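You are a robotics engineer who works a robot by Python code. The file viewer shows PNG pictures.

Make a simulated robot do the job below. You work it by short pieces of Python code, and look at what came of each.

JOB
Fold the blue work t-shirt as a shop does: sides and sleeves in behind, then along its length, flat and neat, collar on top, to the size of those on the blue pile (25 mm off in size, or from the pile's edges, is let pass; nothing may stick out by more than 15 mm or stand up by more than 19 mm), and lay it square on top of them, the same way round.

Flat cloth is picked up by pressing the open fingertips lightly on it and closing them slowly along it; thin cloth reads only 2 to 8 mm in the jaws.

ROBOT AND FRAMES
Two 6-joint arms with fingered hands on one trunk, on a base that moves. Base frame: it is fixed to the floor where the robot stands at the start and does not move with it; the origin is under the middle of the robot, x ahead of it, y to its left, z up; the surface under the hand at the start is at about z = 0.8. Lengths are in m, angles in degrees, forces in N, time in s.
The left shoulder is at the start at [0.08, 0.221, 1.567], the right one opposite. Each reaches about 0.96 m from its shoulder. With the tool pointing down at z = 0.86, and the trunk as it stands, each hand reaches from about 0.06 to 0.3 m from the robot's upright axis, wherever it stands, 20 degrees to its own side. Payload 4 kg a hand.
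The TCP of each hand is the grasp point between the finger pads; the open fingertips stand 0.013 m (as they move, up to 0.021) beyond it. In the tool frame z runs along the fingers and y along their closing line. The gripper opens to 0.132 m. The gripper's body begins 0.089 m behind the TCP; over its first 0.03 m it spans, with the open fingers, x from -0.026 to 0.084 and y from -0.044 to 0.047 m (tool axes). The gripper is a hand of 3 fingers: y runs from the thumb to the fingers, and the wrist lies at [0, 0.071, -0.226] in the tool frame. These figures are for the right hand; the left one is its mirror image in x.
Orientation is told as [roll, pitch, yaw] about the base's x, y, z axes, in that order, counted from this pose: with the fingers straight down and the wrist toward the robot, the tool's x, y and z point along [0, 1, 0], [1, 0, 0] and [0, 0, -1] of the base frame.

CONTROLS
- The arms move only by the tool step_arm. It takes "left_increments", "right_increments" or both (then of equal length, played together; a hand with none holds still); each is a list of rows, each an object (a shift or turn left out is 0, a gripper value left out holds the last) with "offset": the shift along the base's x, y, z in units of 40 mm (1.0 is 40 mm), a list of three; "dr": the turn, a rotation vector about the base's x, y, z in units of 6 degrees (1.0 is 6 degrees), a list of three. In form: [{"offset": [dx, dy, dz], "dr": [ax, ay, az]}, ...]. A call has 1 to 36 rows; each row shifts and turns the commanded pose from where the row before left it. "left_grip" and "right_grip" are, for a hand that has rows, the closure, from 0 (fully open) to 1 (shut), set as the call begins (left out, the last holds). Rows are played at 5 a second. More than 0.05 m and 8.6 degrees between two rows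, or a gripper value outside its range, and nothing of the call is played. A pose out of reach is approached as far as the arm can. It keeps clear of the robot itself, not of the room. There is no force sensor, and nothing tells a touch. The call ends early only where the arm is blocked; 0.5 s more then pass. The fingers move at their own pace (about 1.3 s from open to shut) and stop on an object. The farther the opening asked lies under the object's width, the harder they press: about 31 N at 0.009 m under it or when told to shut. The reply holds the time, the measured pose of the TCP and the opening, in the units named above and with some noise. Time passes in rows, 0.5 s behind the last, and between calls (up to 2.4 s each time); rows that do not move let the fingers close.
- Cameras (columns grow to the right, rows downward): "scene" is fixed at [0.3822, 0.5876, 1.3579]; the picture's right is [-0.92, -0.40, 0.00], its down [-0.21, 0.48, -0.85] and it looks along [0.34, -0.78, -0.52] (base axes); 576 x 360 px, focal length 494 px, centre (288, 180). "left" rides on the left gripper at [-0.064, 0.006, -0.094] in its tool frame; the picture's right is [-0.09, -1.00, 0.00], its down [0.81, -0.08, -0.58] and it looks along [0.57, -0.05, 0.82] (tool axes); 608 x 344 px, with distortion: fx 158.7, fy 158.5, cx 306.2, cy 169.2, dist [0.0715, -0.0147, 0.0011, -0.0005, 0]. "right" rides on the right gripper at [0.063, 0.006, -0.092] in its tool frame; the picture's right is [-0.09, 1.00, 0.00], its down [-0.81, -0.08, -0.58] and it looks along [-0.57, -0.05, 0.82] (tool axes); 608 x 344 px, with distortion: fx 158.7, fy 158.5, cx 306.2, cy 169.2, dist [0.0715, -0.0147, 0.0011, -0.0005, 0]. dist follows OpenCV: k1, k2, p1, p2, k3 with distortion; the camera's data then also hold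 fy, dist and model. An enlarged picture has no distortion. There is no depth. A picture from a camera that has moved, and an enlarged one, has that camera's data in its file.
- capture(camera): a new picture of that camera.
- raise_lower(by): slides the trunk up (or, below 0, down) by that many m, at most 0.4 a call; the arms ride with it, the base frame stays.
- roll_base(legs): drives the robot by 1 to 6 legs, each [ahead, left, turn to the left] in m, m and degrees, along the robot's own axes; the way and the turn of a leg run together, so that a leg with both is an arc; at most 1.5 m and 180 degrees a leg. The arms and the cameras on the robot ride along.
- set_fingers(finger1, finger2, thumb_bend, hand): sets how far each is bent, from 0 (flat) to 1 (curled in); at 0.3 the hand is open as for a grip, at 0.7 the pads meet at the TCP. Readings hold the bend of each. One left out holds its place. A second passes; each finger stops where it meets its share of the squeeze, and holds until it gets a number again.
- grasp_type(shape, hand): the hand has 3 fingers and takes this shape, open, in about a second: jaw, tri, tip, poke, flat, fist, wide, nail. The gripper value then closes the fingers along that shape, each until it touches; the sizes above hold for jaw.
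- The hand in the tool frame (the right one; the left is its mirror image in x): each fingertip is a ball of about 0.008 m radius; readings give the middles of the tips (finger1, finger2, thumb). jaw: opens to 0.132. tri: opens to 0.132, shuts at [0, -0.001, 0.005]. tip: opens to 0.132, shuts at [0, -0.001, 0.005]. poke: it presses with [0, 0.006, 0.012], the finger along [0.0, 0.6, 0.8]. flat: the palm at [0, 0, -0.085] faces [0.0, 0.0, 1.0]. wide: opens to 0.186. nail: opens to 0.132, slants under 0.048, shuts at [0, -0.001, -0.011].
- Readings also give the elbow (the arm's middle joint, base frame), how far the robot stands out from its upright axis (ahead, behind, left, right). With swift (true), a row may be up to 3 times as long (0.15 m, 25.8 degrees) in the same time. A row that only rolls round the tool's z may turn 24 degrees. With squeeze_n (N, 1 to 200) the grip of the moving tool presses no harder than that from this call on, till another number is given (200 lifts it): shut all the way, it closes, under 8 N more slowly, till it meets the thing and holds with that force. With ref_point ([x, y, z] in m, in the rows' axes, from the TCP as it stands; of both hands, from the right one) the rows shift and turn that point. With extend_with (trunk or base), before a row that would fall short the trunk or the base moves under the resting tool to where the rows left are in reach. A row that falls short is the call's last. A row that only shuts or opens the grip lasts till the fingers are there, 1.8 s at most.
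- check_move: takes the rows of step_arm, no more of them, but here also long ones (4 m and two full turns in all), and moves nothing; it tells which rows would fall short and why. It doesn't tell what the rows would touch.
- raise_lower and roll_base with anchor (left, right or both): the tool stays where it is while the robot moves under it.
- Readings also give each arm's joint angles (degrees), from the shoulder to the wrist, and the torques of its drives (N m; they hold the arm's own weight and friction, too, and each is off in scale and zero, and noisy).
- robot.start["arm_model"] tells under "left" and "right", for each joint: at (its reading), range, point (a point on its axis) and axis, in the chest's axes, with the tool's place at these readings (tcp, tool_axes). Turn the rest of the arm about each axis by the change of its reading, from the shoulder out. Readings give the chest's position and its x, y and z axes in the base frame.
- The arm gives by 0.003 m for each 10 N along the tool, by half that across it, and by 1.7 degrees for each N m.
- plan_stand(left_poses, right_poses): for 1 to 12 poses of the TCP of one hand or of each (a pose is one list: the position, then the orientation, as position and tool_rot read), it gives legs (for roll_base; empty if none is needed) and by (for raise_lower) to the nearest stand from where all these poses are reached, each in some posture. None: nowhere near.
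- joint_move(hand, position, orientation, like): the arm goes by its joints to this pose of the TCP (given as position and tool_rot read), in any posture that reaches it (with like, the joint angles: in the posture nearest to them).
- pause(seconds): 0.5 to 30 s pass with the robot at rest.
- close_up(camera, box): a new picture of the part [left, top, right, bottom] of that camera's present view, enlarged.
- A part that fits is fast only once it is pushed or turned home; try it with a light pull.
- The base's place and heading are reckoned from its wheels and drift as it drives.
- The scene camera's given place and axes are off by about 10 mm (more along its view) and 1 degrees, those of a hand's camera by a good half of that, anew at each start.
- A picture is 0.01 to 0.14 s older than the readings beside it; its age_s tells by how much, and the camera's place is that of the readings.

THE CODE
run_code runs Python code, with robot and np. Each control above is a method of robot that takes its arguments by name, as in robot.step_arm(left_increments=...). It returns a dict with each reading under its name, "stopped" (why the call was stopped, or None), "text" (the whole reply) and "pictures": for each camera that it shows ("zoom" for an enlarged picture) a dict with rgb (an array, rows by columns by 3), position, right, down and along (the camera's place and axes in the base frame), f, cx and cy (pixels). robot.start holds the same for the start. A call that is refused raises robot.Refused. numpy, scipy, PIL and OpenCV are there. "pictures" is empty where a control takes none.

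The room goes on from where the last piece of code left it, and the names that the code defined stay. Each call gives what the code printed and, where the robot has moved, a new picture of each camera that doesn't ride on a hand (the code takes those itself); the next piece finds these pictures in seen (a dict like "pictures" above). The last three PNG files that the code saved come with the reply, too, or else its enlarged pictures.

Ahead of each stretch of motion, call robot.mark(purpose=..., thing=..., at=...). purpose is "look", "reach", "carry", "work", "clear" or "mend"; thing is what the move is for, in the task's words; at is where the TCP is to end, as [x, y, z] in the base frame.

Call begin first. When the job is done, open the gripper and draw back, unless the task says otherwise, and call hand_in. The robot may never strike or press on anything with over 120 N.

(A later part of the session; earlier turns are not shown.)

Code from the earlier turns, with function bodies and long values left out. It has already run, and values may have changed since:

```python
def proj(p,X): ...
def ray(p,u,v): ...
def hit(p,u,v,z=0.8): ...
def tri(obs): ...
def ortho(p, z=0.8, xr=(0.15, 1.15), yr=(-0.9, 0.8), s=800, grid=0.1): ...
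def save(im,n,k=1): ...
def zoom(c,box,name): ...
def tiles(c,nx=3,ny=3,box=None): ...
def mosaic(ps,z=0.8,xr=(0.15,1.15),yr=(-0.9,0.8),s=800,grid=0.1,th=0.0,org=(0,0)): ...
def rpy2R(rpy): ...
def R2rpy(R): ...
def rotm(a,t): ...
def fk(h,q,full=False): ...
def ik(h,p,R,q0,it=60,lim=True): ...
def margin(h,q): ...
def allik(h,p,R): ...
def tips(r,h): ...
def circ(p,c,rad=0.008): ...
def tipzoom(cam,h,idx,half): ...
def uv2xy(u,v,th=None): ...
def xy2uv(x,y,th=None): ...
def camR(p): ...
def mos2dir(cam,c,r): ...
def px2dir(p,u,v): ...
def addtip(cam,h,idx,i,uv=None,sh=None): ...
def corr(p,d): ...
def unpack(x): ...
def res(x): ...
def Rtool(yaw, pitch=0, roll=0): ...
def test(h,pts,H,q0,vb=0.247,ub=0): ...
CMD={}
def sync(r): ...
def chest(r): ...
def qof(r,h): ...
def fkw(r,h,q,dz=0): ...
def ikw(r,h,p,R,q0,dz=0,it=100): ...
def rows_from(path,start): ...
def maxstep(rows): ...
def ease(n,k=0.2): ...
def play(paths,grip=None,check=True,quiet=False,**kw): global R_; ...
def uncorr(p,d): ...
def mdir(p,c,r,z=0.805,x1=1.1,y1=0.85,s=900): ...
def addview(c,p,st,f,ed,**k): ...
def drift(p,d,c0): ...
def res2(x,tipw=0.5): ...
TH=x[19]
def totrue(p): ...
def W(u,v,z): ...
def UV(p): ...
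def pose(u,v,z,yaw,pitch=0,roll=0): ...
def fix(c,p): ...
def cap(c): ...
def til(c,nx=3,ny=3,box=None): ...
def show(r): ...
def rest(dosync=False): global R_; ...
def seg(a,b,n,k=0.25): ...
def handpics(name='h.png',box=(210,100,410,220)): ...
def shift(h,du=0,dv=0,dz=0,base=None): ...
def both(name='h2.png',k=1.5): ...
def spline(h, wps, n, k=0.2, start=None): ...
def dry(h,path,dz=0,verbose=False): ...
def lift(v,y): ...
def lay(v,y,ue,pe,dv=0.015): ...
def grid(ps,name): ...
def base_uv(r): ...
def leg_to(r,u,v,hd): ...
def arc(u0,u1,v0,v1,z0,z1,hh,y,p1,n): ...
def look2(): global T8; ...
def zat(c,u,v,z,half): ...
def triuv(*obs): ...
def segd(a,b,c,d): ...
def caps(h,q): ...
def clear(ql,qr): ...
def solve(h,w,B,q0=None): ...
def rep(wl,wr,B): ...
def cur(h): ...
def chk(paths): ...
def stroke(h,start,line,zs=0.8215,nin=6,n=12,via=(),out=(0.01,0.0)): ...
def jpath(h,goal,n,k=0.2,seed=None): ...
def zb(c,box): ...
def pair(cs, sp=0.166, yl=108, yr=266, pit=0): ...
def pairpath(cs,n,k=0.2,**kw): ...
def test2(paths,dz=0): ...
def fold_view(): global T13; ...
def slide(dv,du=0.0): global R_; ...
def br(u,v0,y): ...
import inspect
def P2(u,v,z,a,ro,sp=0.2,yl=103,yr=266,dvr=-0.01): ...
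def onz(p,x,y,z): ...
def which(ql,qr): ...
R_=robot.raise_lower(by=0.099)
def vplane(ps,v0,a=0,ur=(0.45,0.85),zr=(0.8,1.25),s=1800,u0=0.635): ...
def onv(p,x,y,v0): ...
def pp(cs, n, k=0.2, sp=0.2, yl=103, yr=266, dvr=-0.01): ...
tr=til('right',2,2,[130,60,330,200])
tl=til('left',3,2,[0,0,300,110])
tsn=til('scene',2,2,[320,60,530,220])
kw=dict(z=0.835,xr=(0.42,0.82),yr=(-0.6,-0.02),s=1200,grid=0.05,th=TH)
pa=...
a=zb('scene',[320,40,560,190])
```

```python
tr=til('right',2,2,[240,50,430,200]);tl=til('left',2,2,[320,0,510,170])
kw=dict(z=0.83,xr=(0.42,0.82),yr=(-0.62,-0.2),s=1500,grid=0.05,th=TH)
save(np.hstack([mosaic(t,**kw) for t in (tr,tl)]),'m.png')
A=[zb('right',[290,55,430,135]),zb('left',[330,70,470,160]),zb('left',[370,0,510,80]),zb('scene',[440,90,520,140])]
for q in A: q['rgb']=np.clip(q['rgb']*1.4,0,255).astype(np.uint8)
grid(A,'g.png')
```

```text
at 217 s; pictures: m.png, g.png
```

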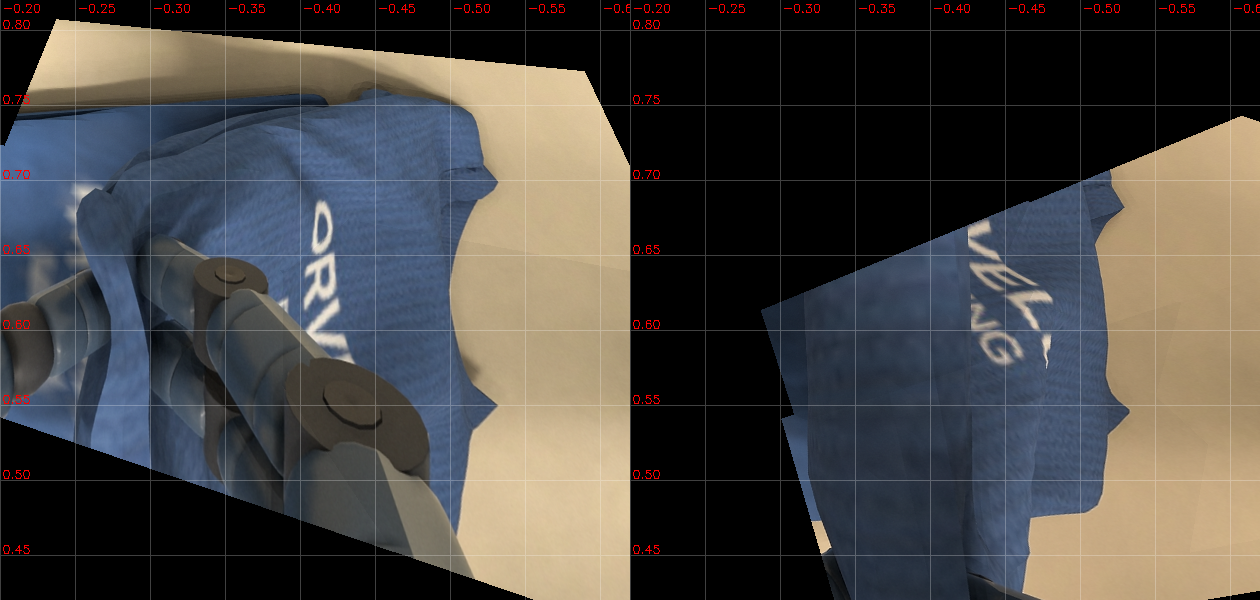

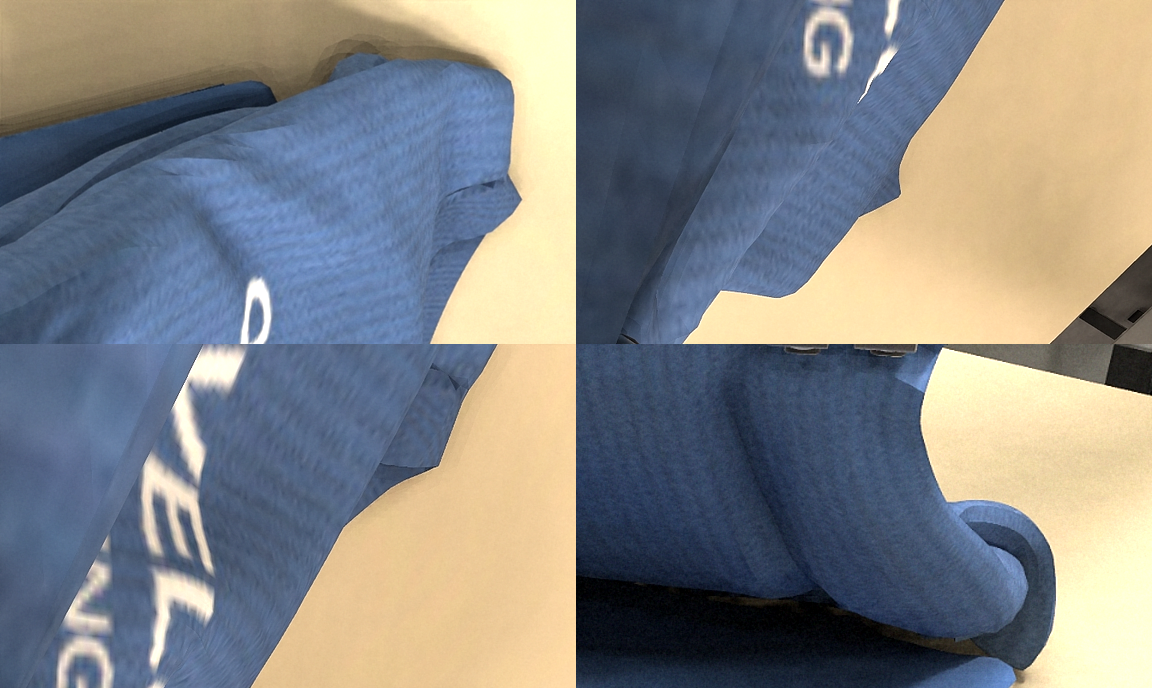

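```python
for B in [(0.115,-0.20,22,1.585),(0.115,-0.17,22,1.585),(0.115,-0.22,22,1.53)]:
    l_,r_=P2(0.618,-0.297,0.993,-3.5,-13);rep(l_,r_,B)
    for ro in (-20,-30): rep(*P2(0.605,-0.12,0.862,-3.5,ro),B)
    print()
```

```text
(0.115, -0.2, 22, 1.585) L [-51.  11.  82.  43. -59. 126.] 0.0 R [ 15.  10.  87.  27. -93. 100.] 0.0 clr 0.024 elb [0.14 0.14] [ 0.18 -0.25]
(0.115, -0.2, 22, 1.585) L [-25.   6.  62.  65. -66.  84.] 0.0 R [ -9.  27.  39.  20. -57. 112.] 0.0 clr 0.066 elb [0.14 0.19] [ 0.28 -0.19]
(0.115, -0.2, 22, 1.585) L [-20.   9.  53.  76. -72.  75.] 0.0 R [-13.  41.  12.  11. -48. 119.] 0.0 clr 0.066 elb [0.16 0.19] [ 0.34 -0.16]

(0.115, -0.17, 22, 1.585) L [-55.  13.  78.  42. -56. 128.] 0.0 R [ 19.  10.  88.  27. -95.  97.] 0.0 clr 0.015 elb [0.15 0.12] [ 0.17 -0.25]
(0.115, -0.17, 22, 1.585) L [-30.   6.  61.  66. -63.  86.] 0.0 R [ -6.  24.  46.  20. -61. 110.] 0.0 clr 0.066 elb [0.14 0.18] [ 0.26 -0.2 ]
(0.115, -0.17, 22, 1.585) L [-25.   9.  53.  77. -68.  76.] 0.0 R [-10.  30.  33.  10. -58. 118.] 0.0 clr 0.066 elb [0.16 0.18] [ 0.29 -0.18]

(0.115, -0.22, 22, 1.53) L [-49.   9.  92.  41. -68. 131.] 0.0 R [  12.   12.   94.   27. -100.  106.] 0.0 clr 0.008 elb [0.14 0.15] [ 0.19 -0.24]
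(0.115, -0.22, 22, 1.53) L [-22.   2.  77.  61. -74.  93.] 0.0 R [-11.  24.  54.  18. -68. 118.] 0.0 clr 0.066 elb [0.12 0.2 ] [ 0.26 -0.18]
(0.115, -0.22, 22, 1.53) L [-17.   4.  70.  72. -78.  86.] 0.0 R [-15.  30.  44.   8. -68. 124.] 0.0 clr 0.066 elb [0.14 0.2 ] [ 0.29 -0.16]
at 217 s; pictures: none, as the robot has not moved
```

```python
robot.mark(purpose='carry',thing='blue work t-shirt',at=[float(x) for x in W(0.51,-0.185,0.945)])
b=base_uv(R_);leg=leg_to(R_,0.115,-0.172,b[2]);leg[2]=0.0
R_=robot.roll_base(legs=[leg],anchor='both');print(R_['stopped'],base_uv(R_));show(R_)
p=cap('scene');sync(R_)
ul,ur=UV(CMD['left'][0]),UV(CMD['right'][0]);print(ul,ur)
```

```text
None [ 0.115 -0.178 21.546]
t 222.9 stopped None base [0.0545, -0.2098, 4.5] chest [0.0591, -0.2115, 1.5853]
left uvz [0.517, -0.311, 0.9932] cmd [0.5182, -0.3011, 0.993] rot [4.0, 13.5, 89.6] w 0.0153 bend [0.69, 0.7, 0.65] q [-54.3, 12.0, 0.0, 79.4, 43.0, -55.9, 127.0] tq [0.04, 19.41, 0.03, 6.69, 0.74, 0.37, -0.17]
right uvz [0.7168, -0.3088, 0.9936] cmd [0.7178, -0.2989, 0.993] rot [0.0, -11.8, -107.4] w 0.009 bend [0.73, 0.72, 0.62] q [18.8, 9.3, 0.0, 88.6, 28.2, -95.3, 96.5] tq [-1.09, 6.29, -1.89, 4.81, 0.43, 0.15, 0.04]
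[ 0.517 -0.311  0.993] [ 0.717 -0.309  0.994]
at 223 s; pictures: scene
```

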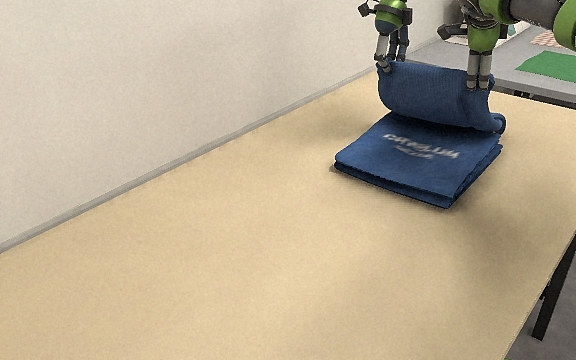

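```python
rest(True)
ul,ur=UV(CMD['left'][0]),UV(CMD['right'][0]);m=(ul+ur)/2+[0,0.005,0]
pa=pp([(m[0],m[1],m[2],-3.5,-14,-12),(0.614,-0.25,0.985,-3.5,-18,-17),(0.610,-0.195,0.955,-3.5,-24,-24)],12,k=0.25)
test2(pa);play(pa)
ps=both('h2.png',2)
a=zb('scene',[320,60,560,210]);save(a['rgb'],'a.png',2)
tr=til('right',2,2,[200,50,470,230]);tl=til('left',2,2,[300,0,520,200])
kw=dict(z=0.845,xr=(0.42,0.82),yr=(-0.58,-0.06),s=1300,grid=0.05,th=TH)
save(np.hstack([mosaic(t,**kw) for t in (tr,tl)]),'m.png')
```

```text
t 223.6 stopped None base [0.0545, -0.2099, 4.5] chest [0.0588, -0.2118, 1.5853]
left uvz [0.517, -0.311, 0.9932] cmd [0.517, -0.311, 0.9932] rot [4.0, 13.5, 89.6] w 0.0153 bend [0.69, 0.7, 0.65] q [-54.3, 11.9, 0.0, 79.4, 43.0, -55.9, 127.0] tq [0.11, 19.62, -0.02, 6.82, 0.69, 0.35, -0.2]
right uvz [0.7166, -0.309, 0.9937] cmd [0.7166, -0.309, 0.9937] rot [0.0, -11.8, -107.4] w 0.009 bend [0.73, 0.72, 0.62] q [18.8, 9.3, 0.0, 88.6, 28.2, -95.3, 96.5] tq [-1.06, 6.57, -1.88, 4.51, 0.51, 0.2, 0.04]
left min [-54.   4.  79.  43. -63. 103.] max [-37.  12.  83.  64. -56. 127.] end [-37.   4.  79.  64. -63. 103.] step 3.2 (np.float64(0.0134), np.float64(1.28))
right min [ -1.  10.  74.  15. -95.  97.] max [ 18.  15.  87.  28. -83. 112.] end [ -1.  15.  74.  15. -83. 112.] step 2.4 (np.float64(0.0134), np.float64(1.48))
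clear 0.021
t 226.6 stopped None base [0.0545, -0.2099, 4.5] chest [0.0589, -0.2108, 1.5853]
left uvz [0.5098, -0.2008, 0.9552] cmd [0.5102, -0.2011, 0.955] rot [7.3, 22.9, 90.8] w 0.0151 bend [0.7, 0.7, 0.65] q [-37.0, 3.0, 0.0, 80.2, 63.4, -62.9, 103.6] tq [0.08, 14.17, 0.05, 6.18, 0.89, 0.13, -0.15]
right uvz [0.7097, -0.1984, 0.955] cmd [0.7098, -0.1989, 0.955] rot [0.4, -24.0, -107.8] w 0.009 bend [0.73, 0.72, 0.62] q [-1.1, 14.2, 0.0, 75.5, 14.6, -83.0, 112.4] tq [-1.04, 7.01, -1.93, 4.8, 0.3, 0.23, 0.01]
at 227 s; pictures: scene, h2.png, a.png, m.png
```

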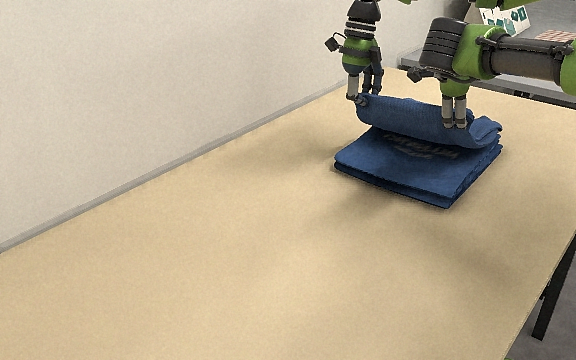

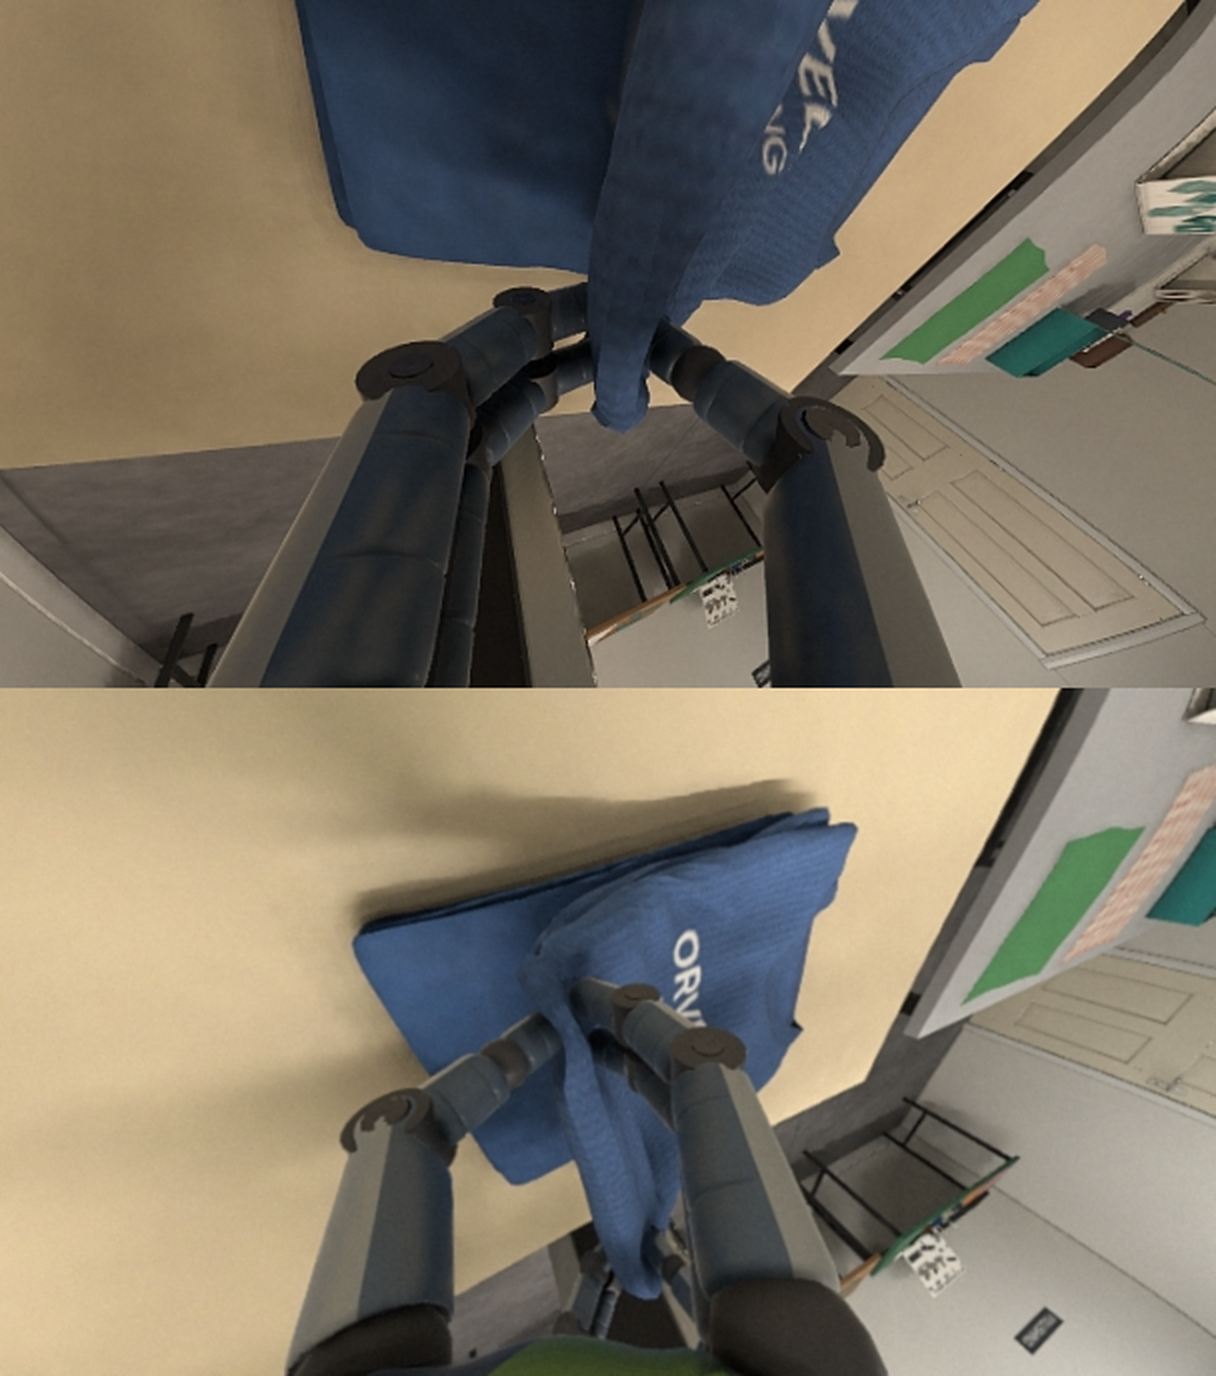

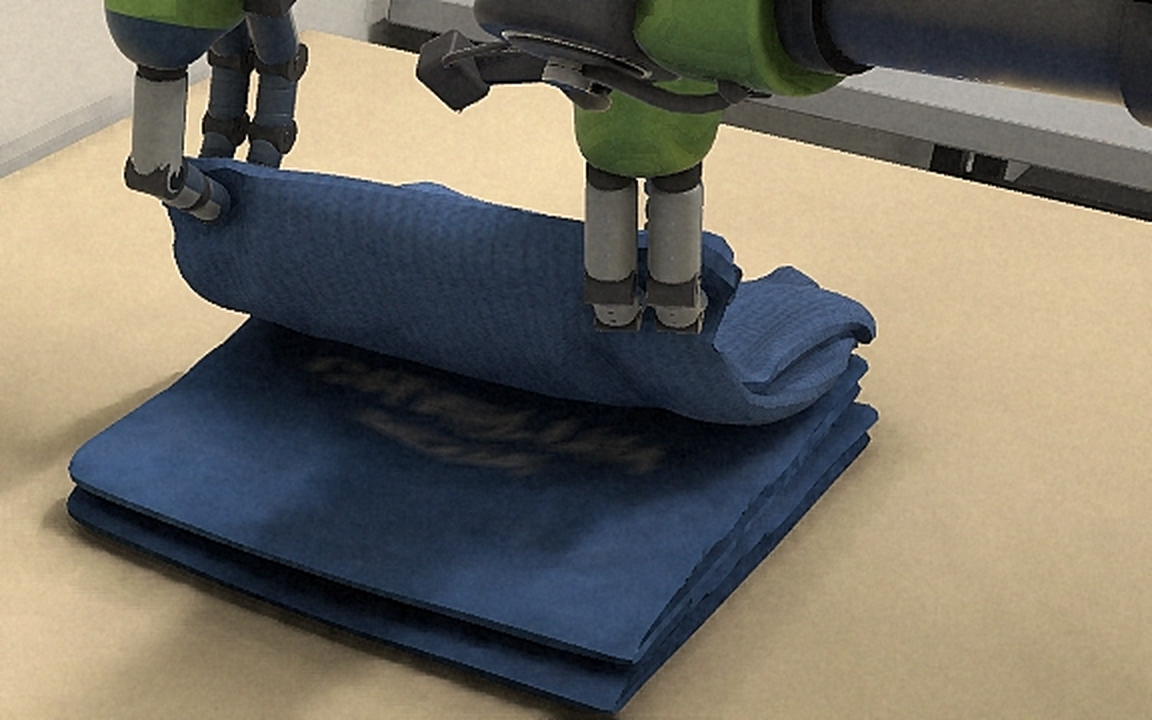

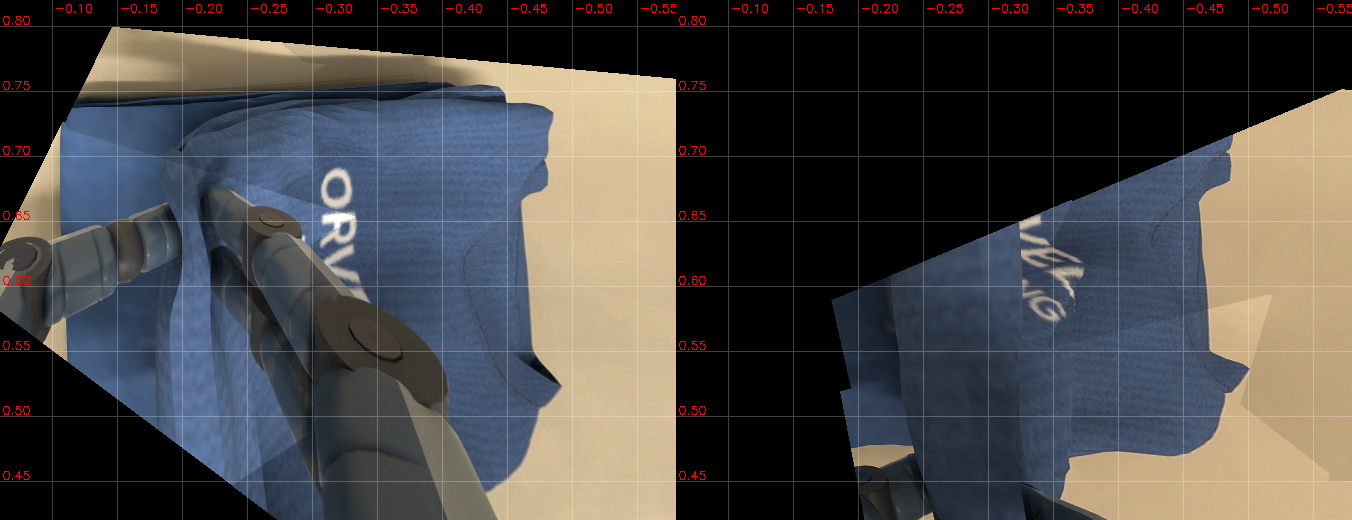

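```python
A=[zb('right',[320,50,450,124]),zb('right',[320,125,450,200]),zb('left',[340,80,470,160]),zb('left',[370,0,520,86]),zb('scene',[440,105,520,155]),zb('scene',[370,85,450,135])]
for q in A: q['rgb']=np.clip(q['rgb']*1.6,0,255).astype(np.uint8)
grid(A,'g.png')
```

```text
at 227 s; pictures: g.png
```

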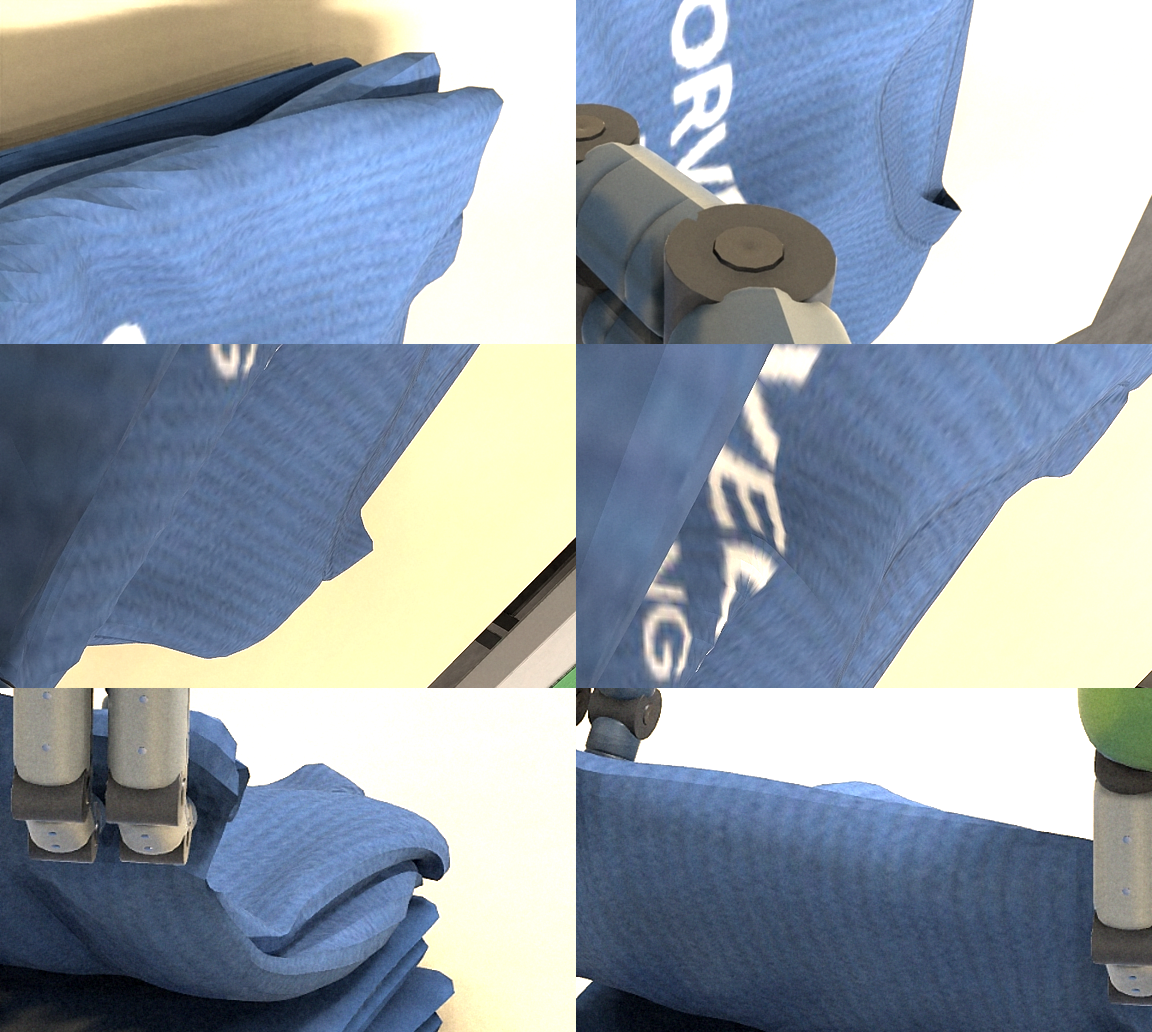

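```python
print('neck near',triuv((A[1],385,209),(A[2],373,205)),triuv((A[1],385,209),(A[4],322,76)),triuv((A[2],373,205),(A[4],322,76)))
print('neck far',triuv((A[0],459,250),(A[3],494,129)))
print('rib near',triuv((A[1],356,245),(A[2],326,236)))
print('O top',triuv((A[1],140,150),(A[3],190,55)))
print('near shoulder',triuv((A[2],222,313),(A[4],448,170)))
for z in (0.84,0.85,0.86,0.87,0.88):
    f=lambda p,x,y:np.round(xy2uv(*hit(p,x,y,z)[:2]),3)
    print(z,'farsh',f(A[0],502,100),'farhem',f(A[0],436,54),'pile far sh',f(A[0],355,62),'scene nearsh',f(A[4],440,190),'pile',f(A[4],432,210))
```

```text
neck near (array([ 0.54 , -0.472,  0.858]), array([0.001, 0.001])) (array([ 0.549, -0.46 ,  0.863]), array([0.001, 0.001])) (array([ 0.543, -0.443,  0.872]), array([0.002, 0.002]))
neck far (array([ 0.682, -0.484,  0.844]), array([0.001, 0.001]))
rib near (array([ 0.523, -0.457,  0.858]), array([0.001, 0.001]))
O top (array([ 0.634, -0.314,  0.862]), array([0., 0.]))
near shoulder (array([ 0.486, -0.405,  0.869]), array([0.003, 0.003]))
0.84 farsh [ 0.733 -0.492] farhem [ 0.753 -0.451] pile far sh [ 0.755 -0.413] scene nearsh [ 0.499 -0.445] pile [ 0.496 -0.429]
0.85 farsh [ 0.736 -0.476] farhem [ 0.754 -0.437] pile far sh [ 0.756 -0.401] scene nearsh [ 0.493 -0.423] pile [ 0.49  -0.407]
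0.86 farsh [ 0.738 -0.461] farhem [ 0.755 -0.424] pile far sh [ 0.757 -0.39 ] scene nearsh [ 0.487 -0.402] pile [ 0.484 -0.386]
0.87 farsh [ 0.74  -0.446] farhem [ 0.757 -0.411] pile far sh [ 0.759 -0.378] scene nearsh [ 0.481 -0.38 ] pile [ 0.478 -0.364]
0.88 farsh [ 0.742 -0.431] farhem [ 0.758 -0.398] pile far sh [ 0.76  -0.367] scene nearsh [ 0.475 -0.358] pile [ 0.472 -0.343]
at 227 s; pictures: none, as the robot has not moved
```

```python
pa=pp([(0.610,-0.195,0.955,-3.5,-24,-24),(0.607,-0.148,0.908,-4.8,-28,-27),(0.605,-0.124,0.876,-5.5,-30,-29),(0.605,-0.120,0.869,-5.6,-30,-29)],12,k=0.3,yl=102,yr=265)
test2(pa)
robot.mark(purpose='carry',thing='blue work t-shirt',at=[float(x) for x in pa['left'][-1][0]])
play(pa)
ps=both('h2.png',2)
a=zb('scene',[320,80,520,215]);save(a['rgb'],'a.png',2)
tr=til('right',2,2,[200,20,520,230]);tl=til('left',2,2,[280,0,560,230])
kw=dict(z=0.855,xr=(0.42,0.82),yr=(-0.54,-0.04),s=1300,grid=0.05,th=TH)
save(np.hstack([mosaic(t,**kw) for t in (tr,tl)]),'m.png')
```

```text
left min [-36.   4.  55.  64. -69.  78.] max [-24.   8.  79.  77. -64. 102.] end [-24.   8.  55.  77. -69.  78.] step 3.6 (np.float64(0.0133), np.float64(0.97))
right min [-11.  15.  32.  11. -82. 113.] max [ -1.  32.  74.  14. -59. 118.] end [-11.  32.  32.  11. -59. 117.] step 6.4 (np.float64(0.0138), np.float64(0.96))
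clear 0.065
t 229.8 stopped None base [0.0545, -0.2099, 4.5] chest [0.0591, -0.2102, 1.5853]
left uvz [0.505, -0.1294, 0.8694] cmd [0.5055, -0.1298, 0.869] rot [9.7, 28.3, 93.0] w 0.0151 bend [0.7, 0.7, 0.65] q [-24.2, 6.7, 0.0, 57.1, 76.3, -68.2, 78.3] tq [0.22, 13.39, -0.06, 4.84, 0.9, -0.09, -0.23]
right uvz [0.7039, -0.1195, 0.8691] cmd [0.7045, -0.1202, 0.869] rot [-0.2, -29.0, -106.7] w 0.0092 bend [0.73, 0.72, 0.61] q [-11.5, 29.4, 0.0, 36.3, 10.7, -60.2, 118.0] tq [-1.4, 9.24, -1.92, 3.74, 0.36, 0.37, 0.03]
at 230 s; pictures: scene, h2.png, a.png, m.png
```

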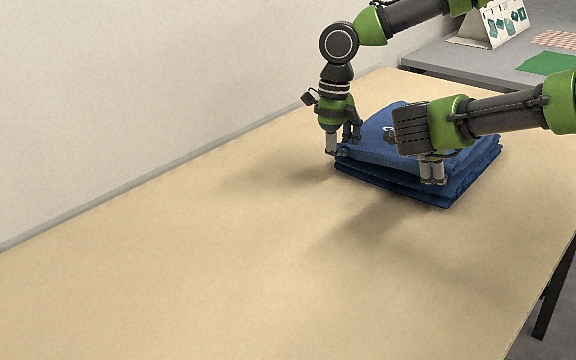

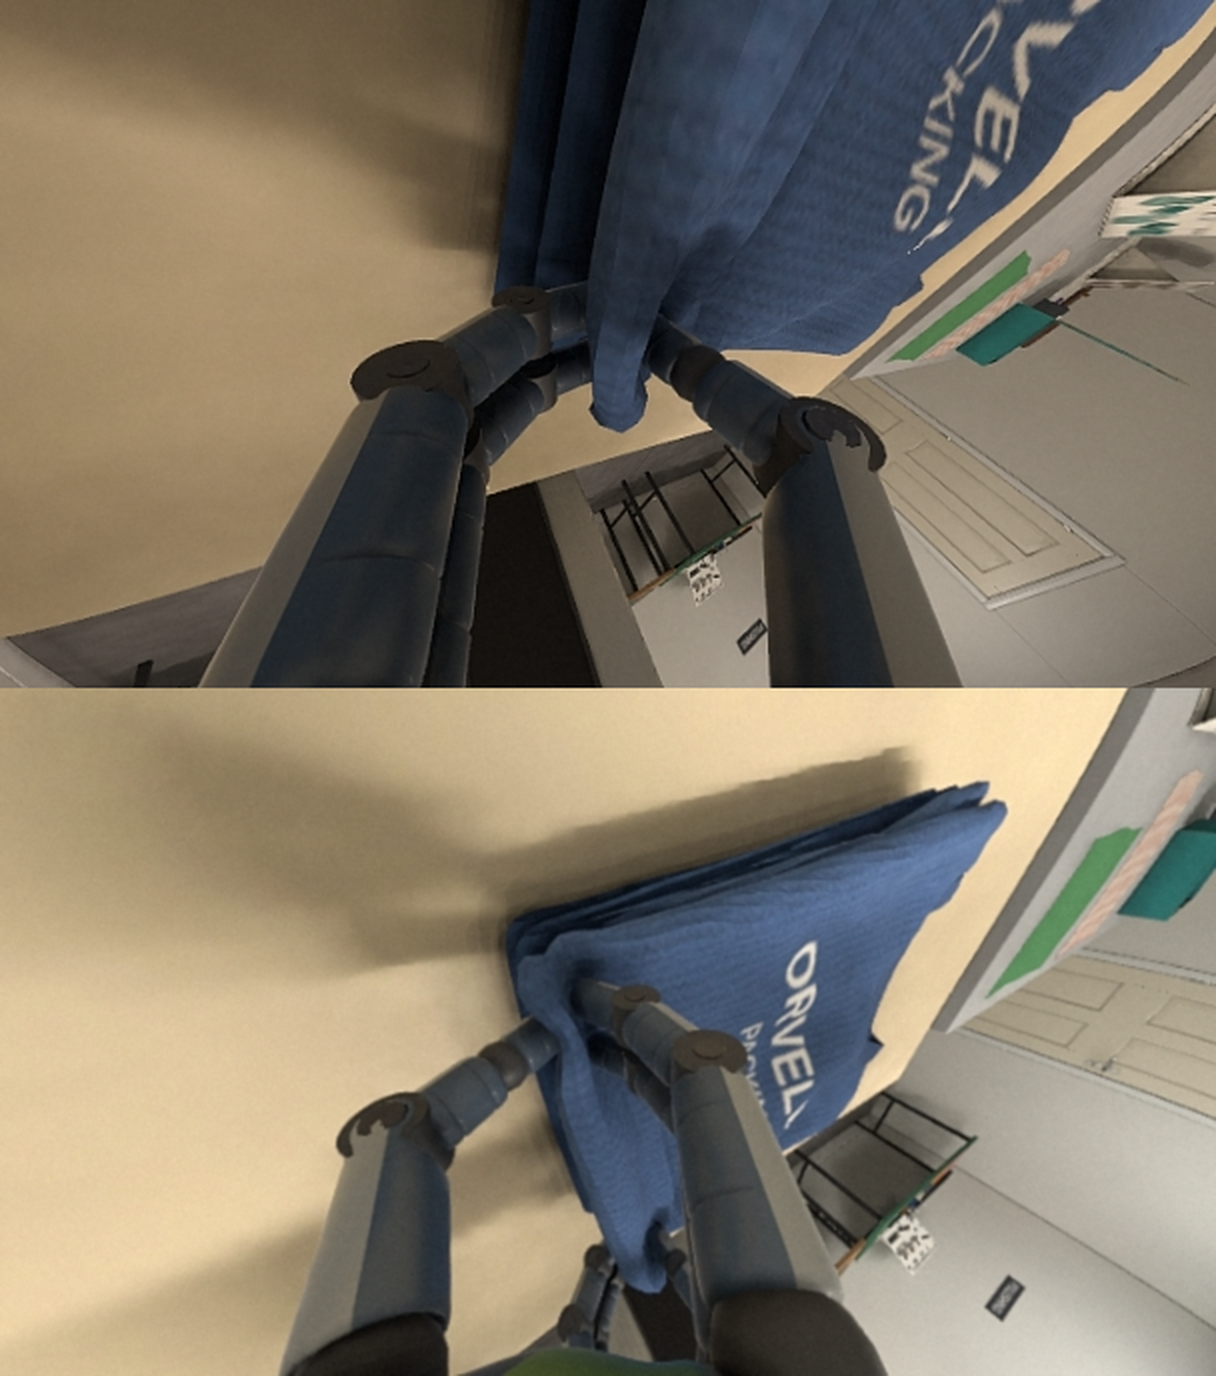

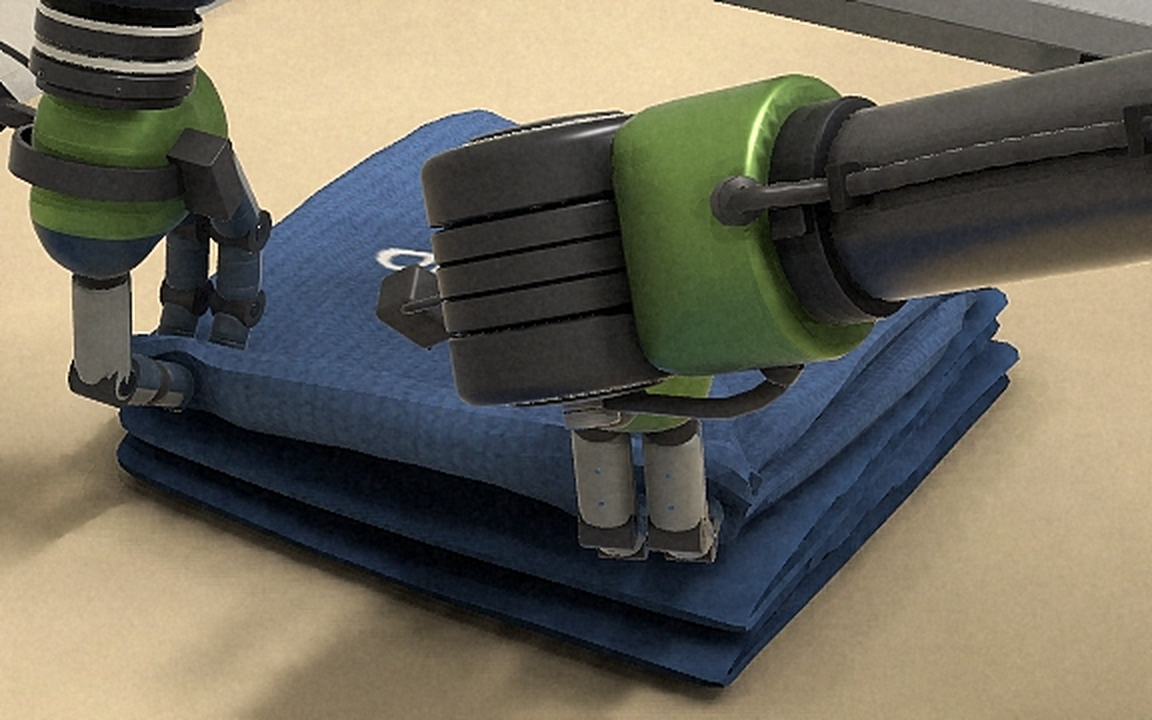

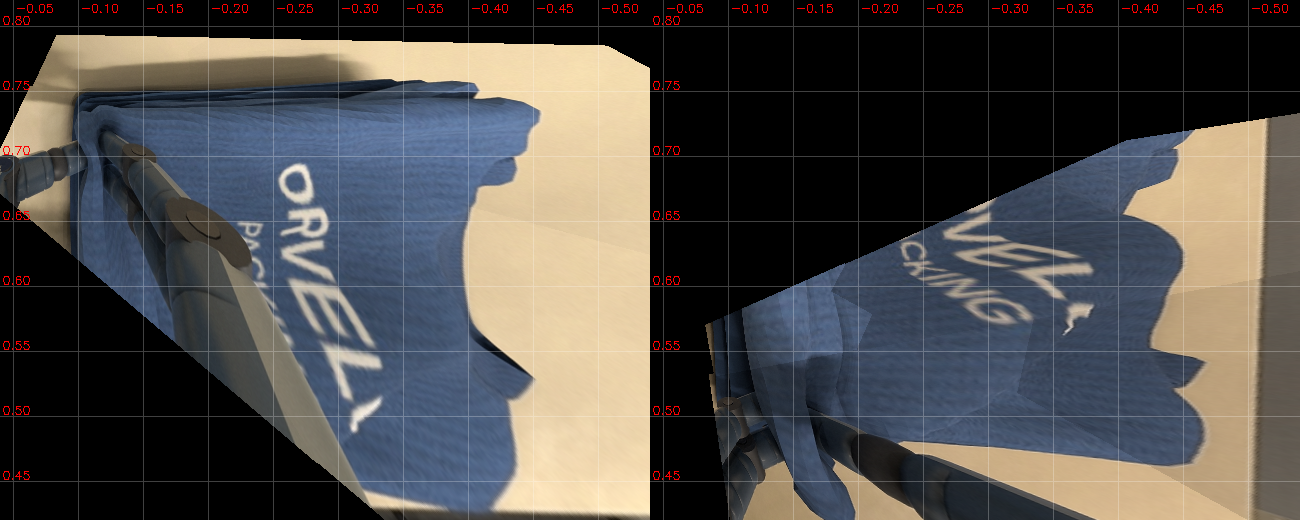

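```python
A=[zb('right',[350,115,470,230]),zb('left',[420,0,560,150])]
for q in A: q['rgb']=np.clip(q['rgb']*1.4,0,255).astype(np.uint8)
print([q['rgb'].shape for q in A])
save(A[0]['rgb'],'a.png',2);save(A[1]['rgb'],'b.png',2)
```

```text
[(346, 608, 3), (346, 608, 3)]
at 230 s; pictures: a.png, b.png
```

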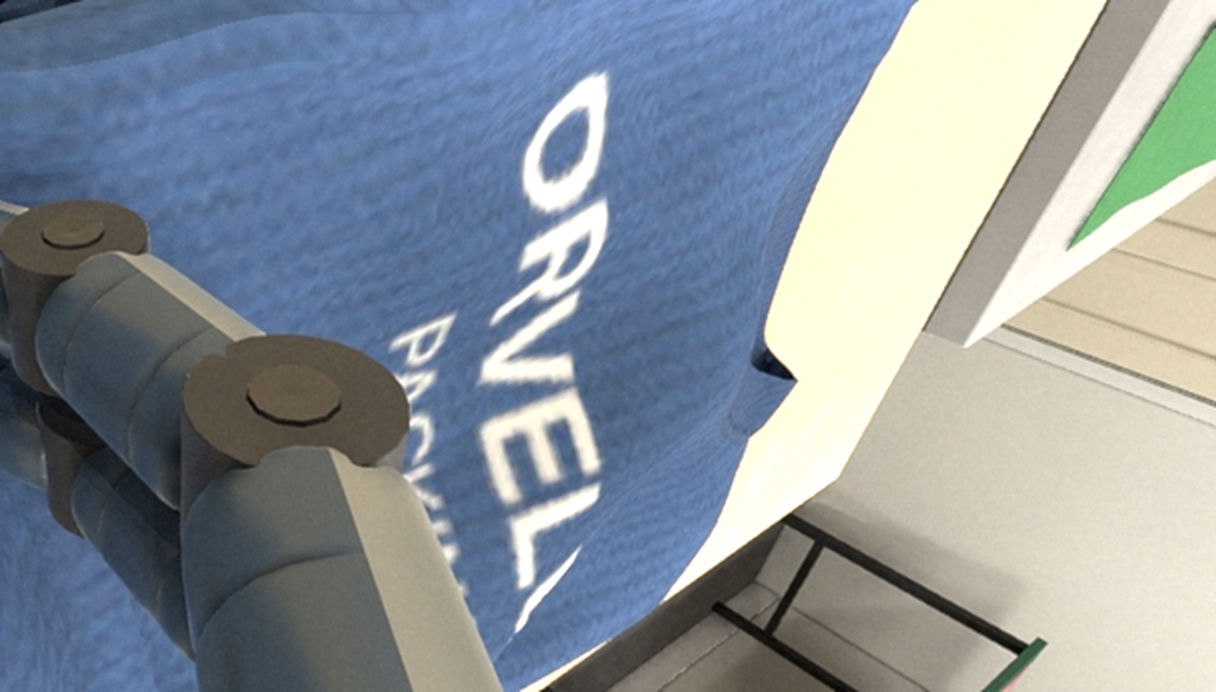

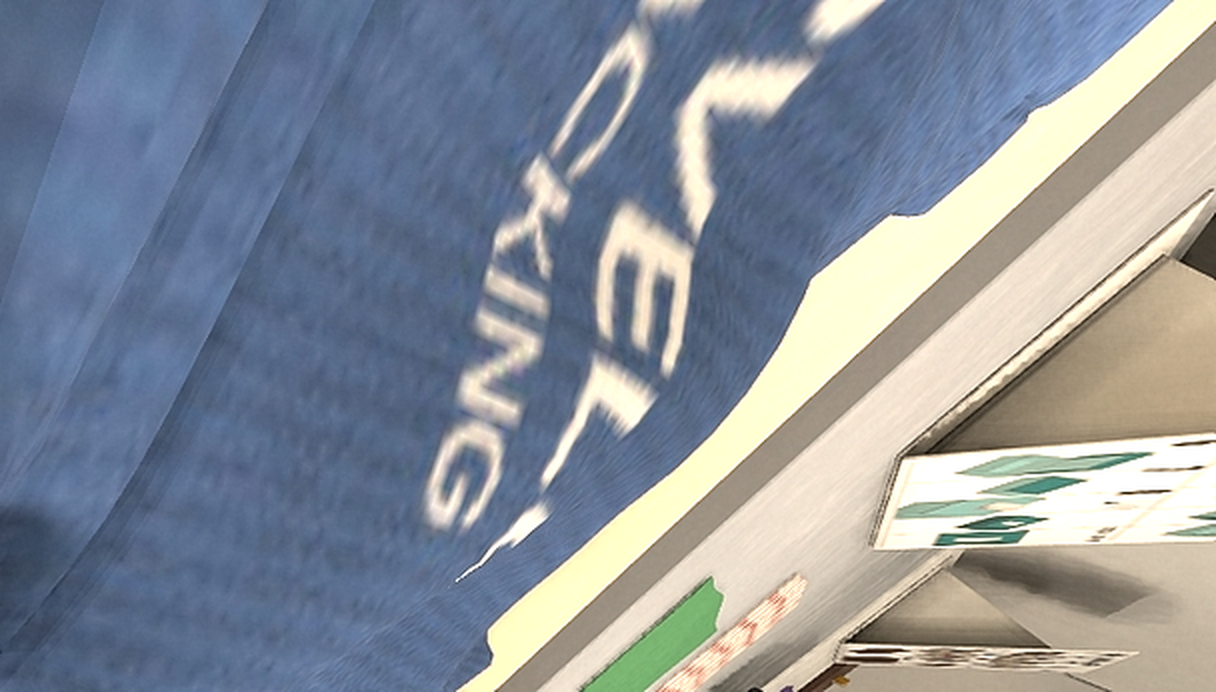

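```python
M2=[('Vbot',(487,372),(700,90)),('Vtop r',(570,360),(700,225)),('E bl',(482,428),(628,205)),('E br',(508,503),(605,338)),('E tr',(597,470),(668,372)),('L bl',(512,522),(597,358)),('L br',(526,588),(546,482)),('U b',(519,625),(540,520)),('neck near',(797,380),(487,632))]
for n,a_,b_ in M2: print(n,triuv((A[0],a_[0]/2,a_[1]/2),(A[1],b_[0]/2,b_[1]/2)))
a=zb('scene',[440,115,520,215]);a['rgb']=np.clip(a['rgb']*1.7,0,255).astype(np.uint8);save(a['rgb'],'a.png',2)
b=zb('right',[250,40,510,150]);b['rgb']=np.clip(b['rgb']*1.4,0,255).astype(np.uint8);save(b['rgb'],'b.png',2)
```

```text
Vbot (array([ 0.633, -0.248,  0.862]), array([0.001, 0.001]))
Vtop r (array([ 0.626, -0.275,  0.866]), array([0.001, 0.001]))
E bl (array([ 0.619, -0.248,  0.865]), array([0.001, 0.001]))
E br (array([ 0.602, -0.248,  0.875]), array([0.001, 0.001]))
E tr (array([ 0.604, -0.271,  0.88 ]), array([0.001, 0.001]))
L bl (array([ 0.599, -0.247,  0.877]), array([0.001, 0.001]))
L br (array([ 0.582, -0.248,  0.884]), array([0.001, 0.001]))
U b (array([ 0.576, -0.242,  0.888]), array([0.001, 0.001]))
neck near (array([ 0.552, -0.417,  0.861]), array([0.004, 0.004]))
at 230 s; pictures: a.png, b.png
```

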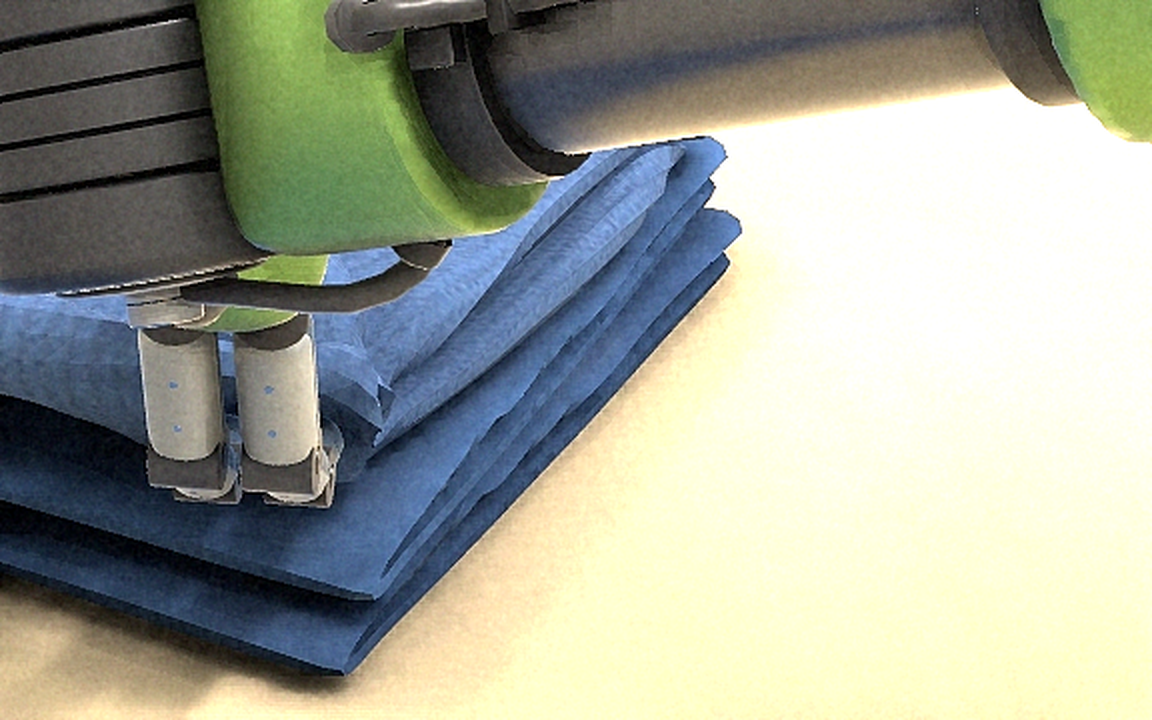

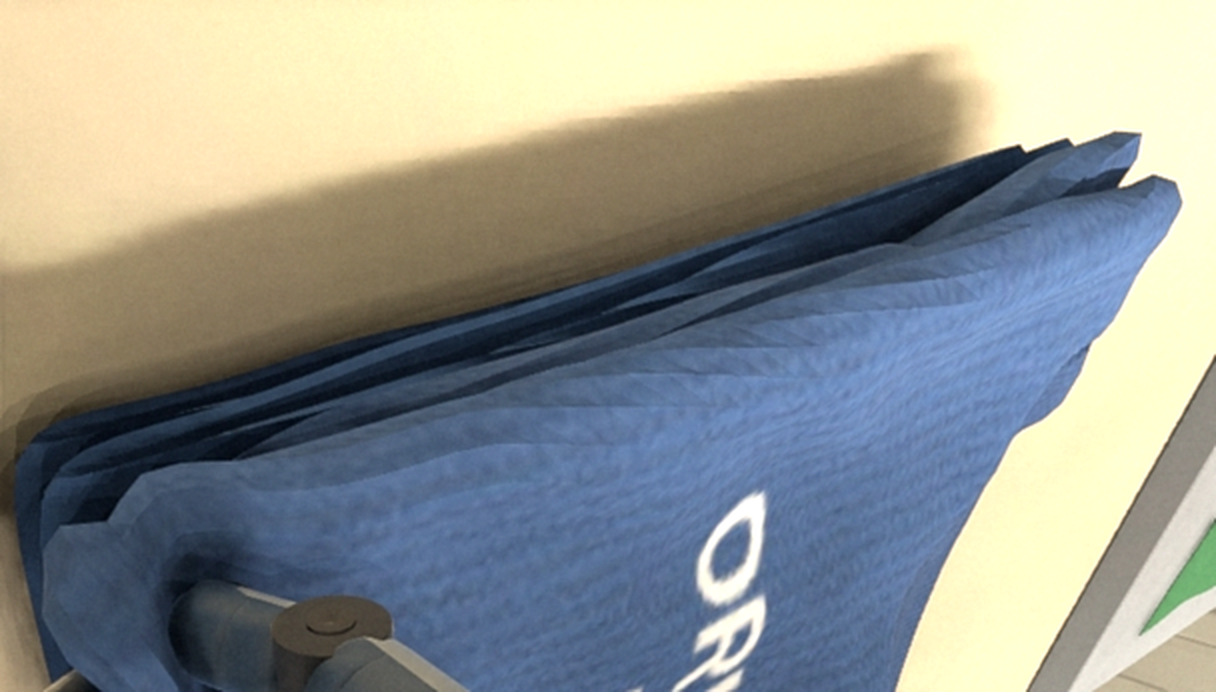

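```python
l0=UV(CMD['left'][0]);r0=UV(CMD['right'][0])
yl=102+5.6;yr=265+5.6
pl=[CMD['left']]*2+spline('left',[(l0[0],l0[1],0.869,yl,0,-30),(l0[0]-0.002,l0[1]+0.022,0.873,yl,0,-27),(l0[0]-0.003,l0[1]+0.03,0.91,yl,0,-20),(0.50,-0.14,0.99,103,0,-5),(0.50,-0.18,1.02,100,0,0)],14,k=0.2)
pr=[CMD['right']]*2+spline('right',[(r0[0],r0[1],0.869,yr,0,-29),(r0[0]-0.002,r0[1]+0.022,0.875,yr,0,-24),(r0[0]-0.003,r0[1]+0.03,0.912,yr,0,-18),(0.71,-0.14,0.99,268,0,-5),(0.72,-0.18,1.02,266,0,0)],14,k=0.2)
pa={'left':pl,'right':pr};test2(pa)
robot.mark(purpose='clear',thing='blue work t-shirt',at=[float(x) for x in pl[-1][0]])
play(pa,grip=0.64)
ps=both('h2.png',2)
a=zb('scene',[320,80,520,215]);save(a['rgb'],'a.png',2)
```

```text
left min [-45.   0.  55.  33. -79.  78.] max [-22.   8.  96.  77. -68. 124.] end [-45.   5.  96.  33. -79. 124.] step 7.5 (np.float64(0.0187), np.float64(3.22))
right min [-12.  12.  32.  11. -87. 109.] max [  8.  31.  88.  38. -58. 117.] end [  8.  12.  88.  38. -87. 109.] step 8.9 (np.float64(0.0199), np.float64(2.97))
clear 0.045
t 234.7 stopped None base [0.0545, -0.2099, 4.5] chest [0.0588, -0.2111, 1.5853]
left uvz [0.4995, -0.1795, 1.0198] cmd [0.5, -0.18, 1.02] rot [0.2, 0.1, 83.0] w 0.0484 bend [0.56, 0.56, 0.55] q [-45.5, 4.7, 0.0, 96.9, 33.1, -78.6, 124.0] tq [0.12, 14.68, -0.16, 6.85, 0.62, 0.36, -0.29]
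right uvz [0.7196, -0.1793, 1.0197] cmd [0.72, -0.18, 1.02] rot [-0.1, -0.3, -111.1] w 0.048 bend [0.55, 0.55, 0.56] q [8.2, 11.1, 0.0, 89.0, 37.6, -86.9, 109.8] tq [-1.56, 6.23, -1.94, 4.51, 0.56, 0.45, 0.12]
at 235 s; pictures: scene, h2.png, a.png
```

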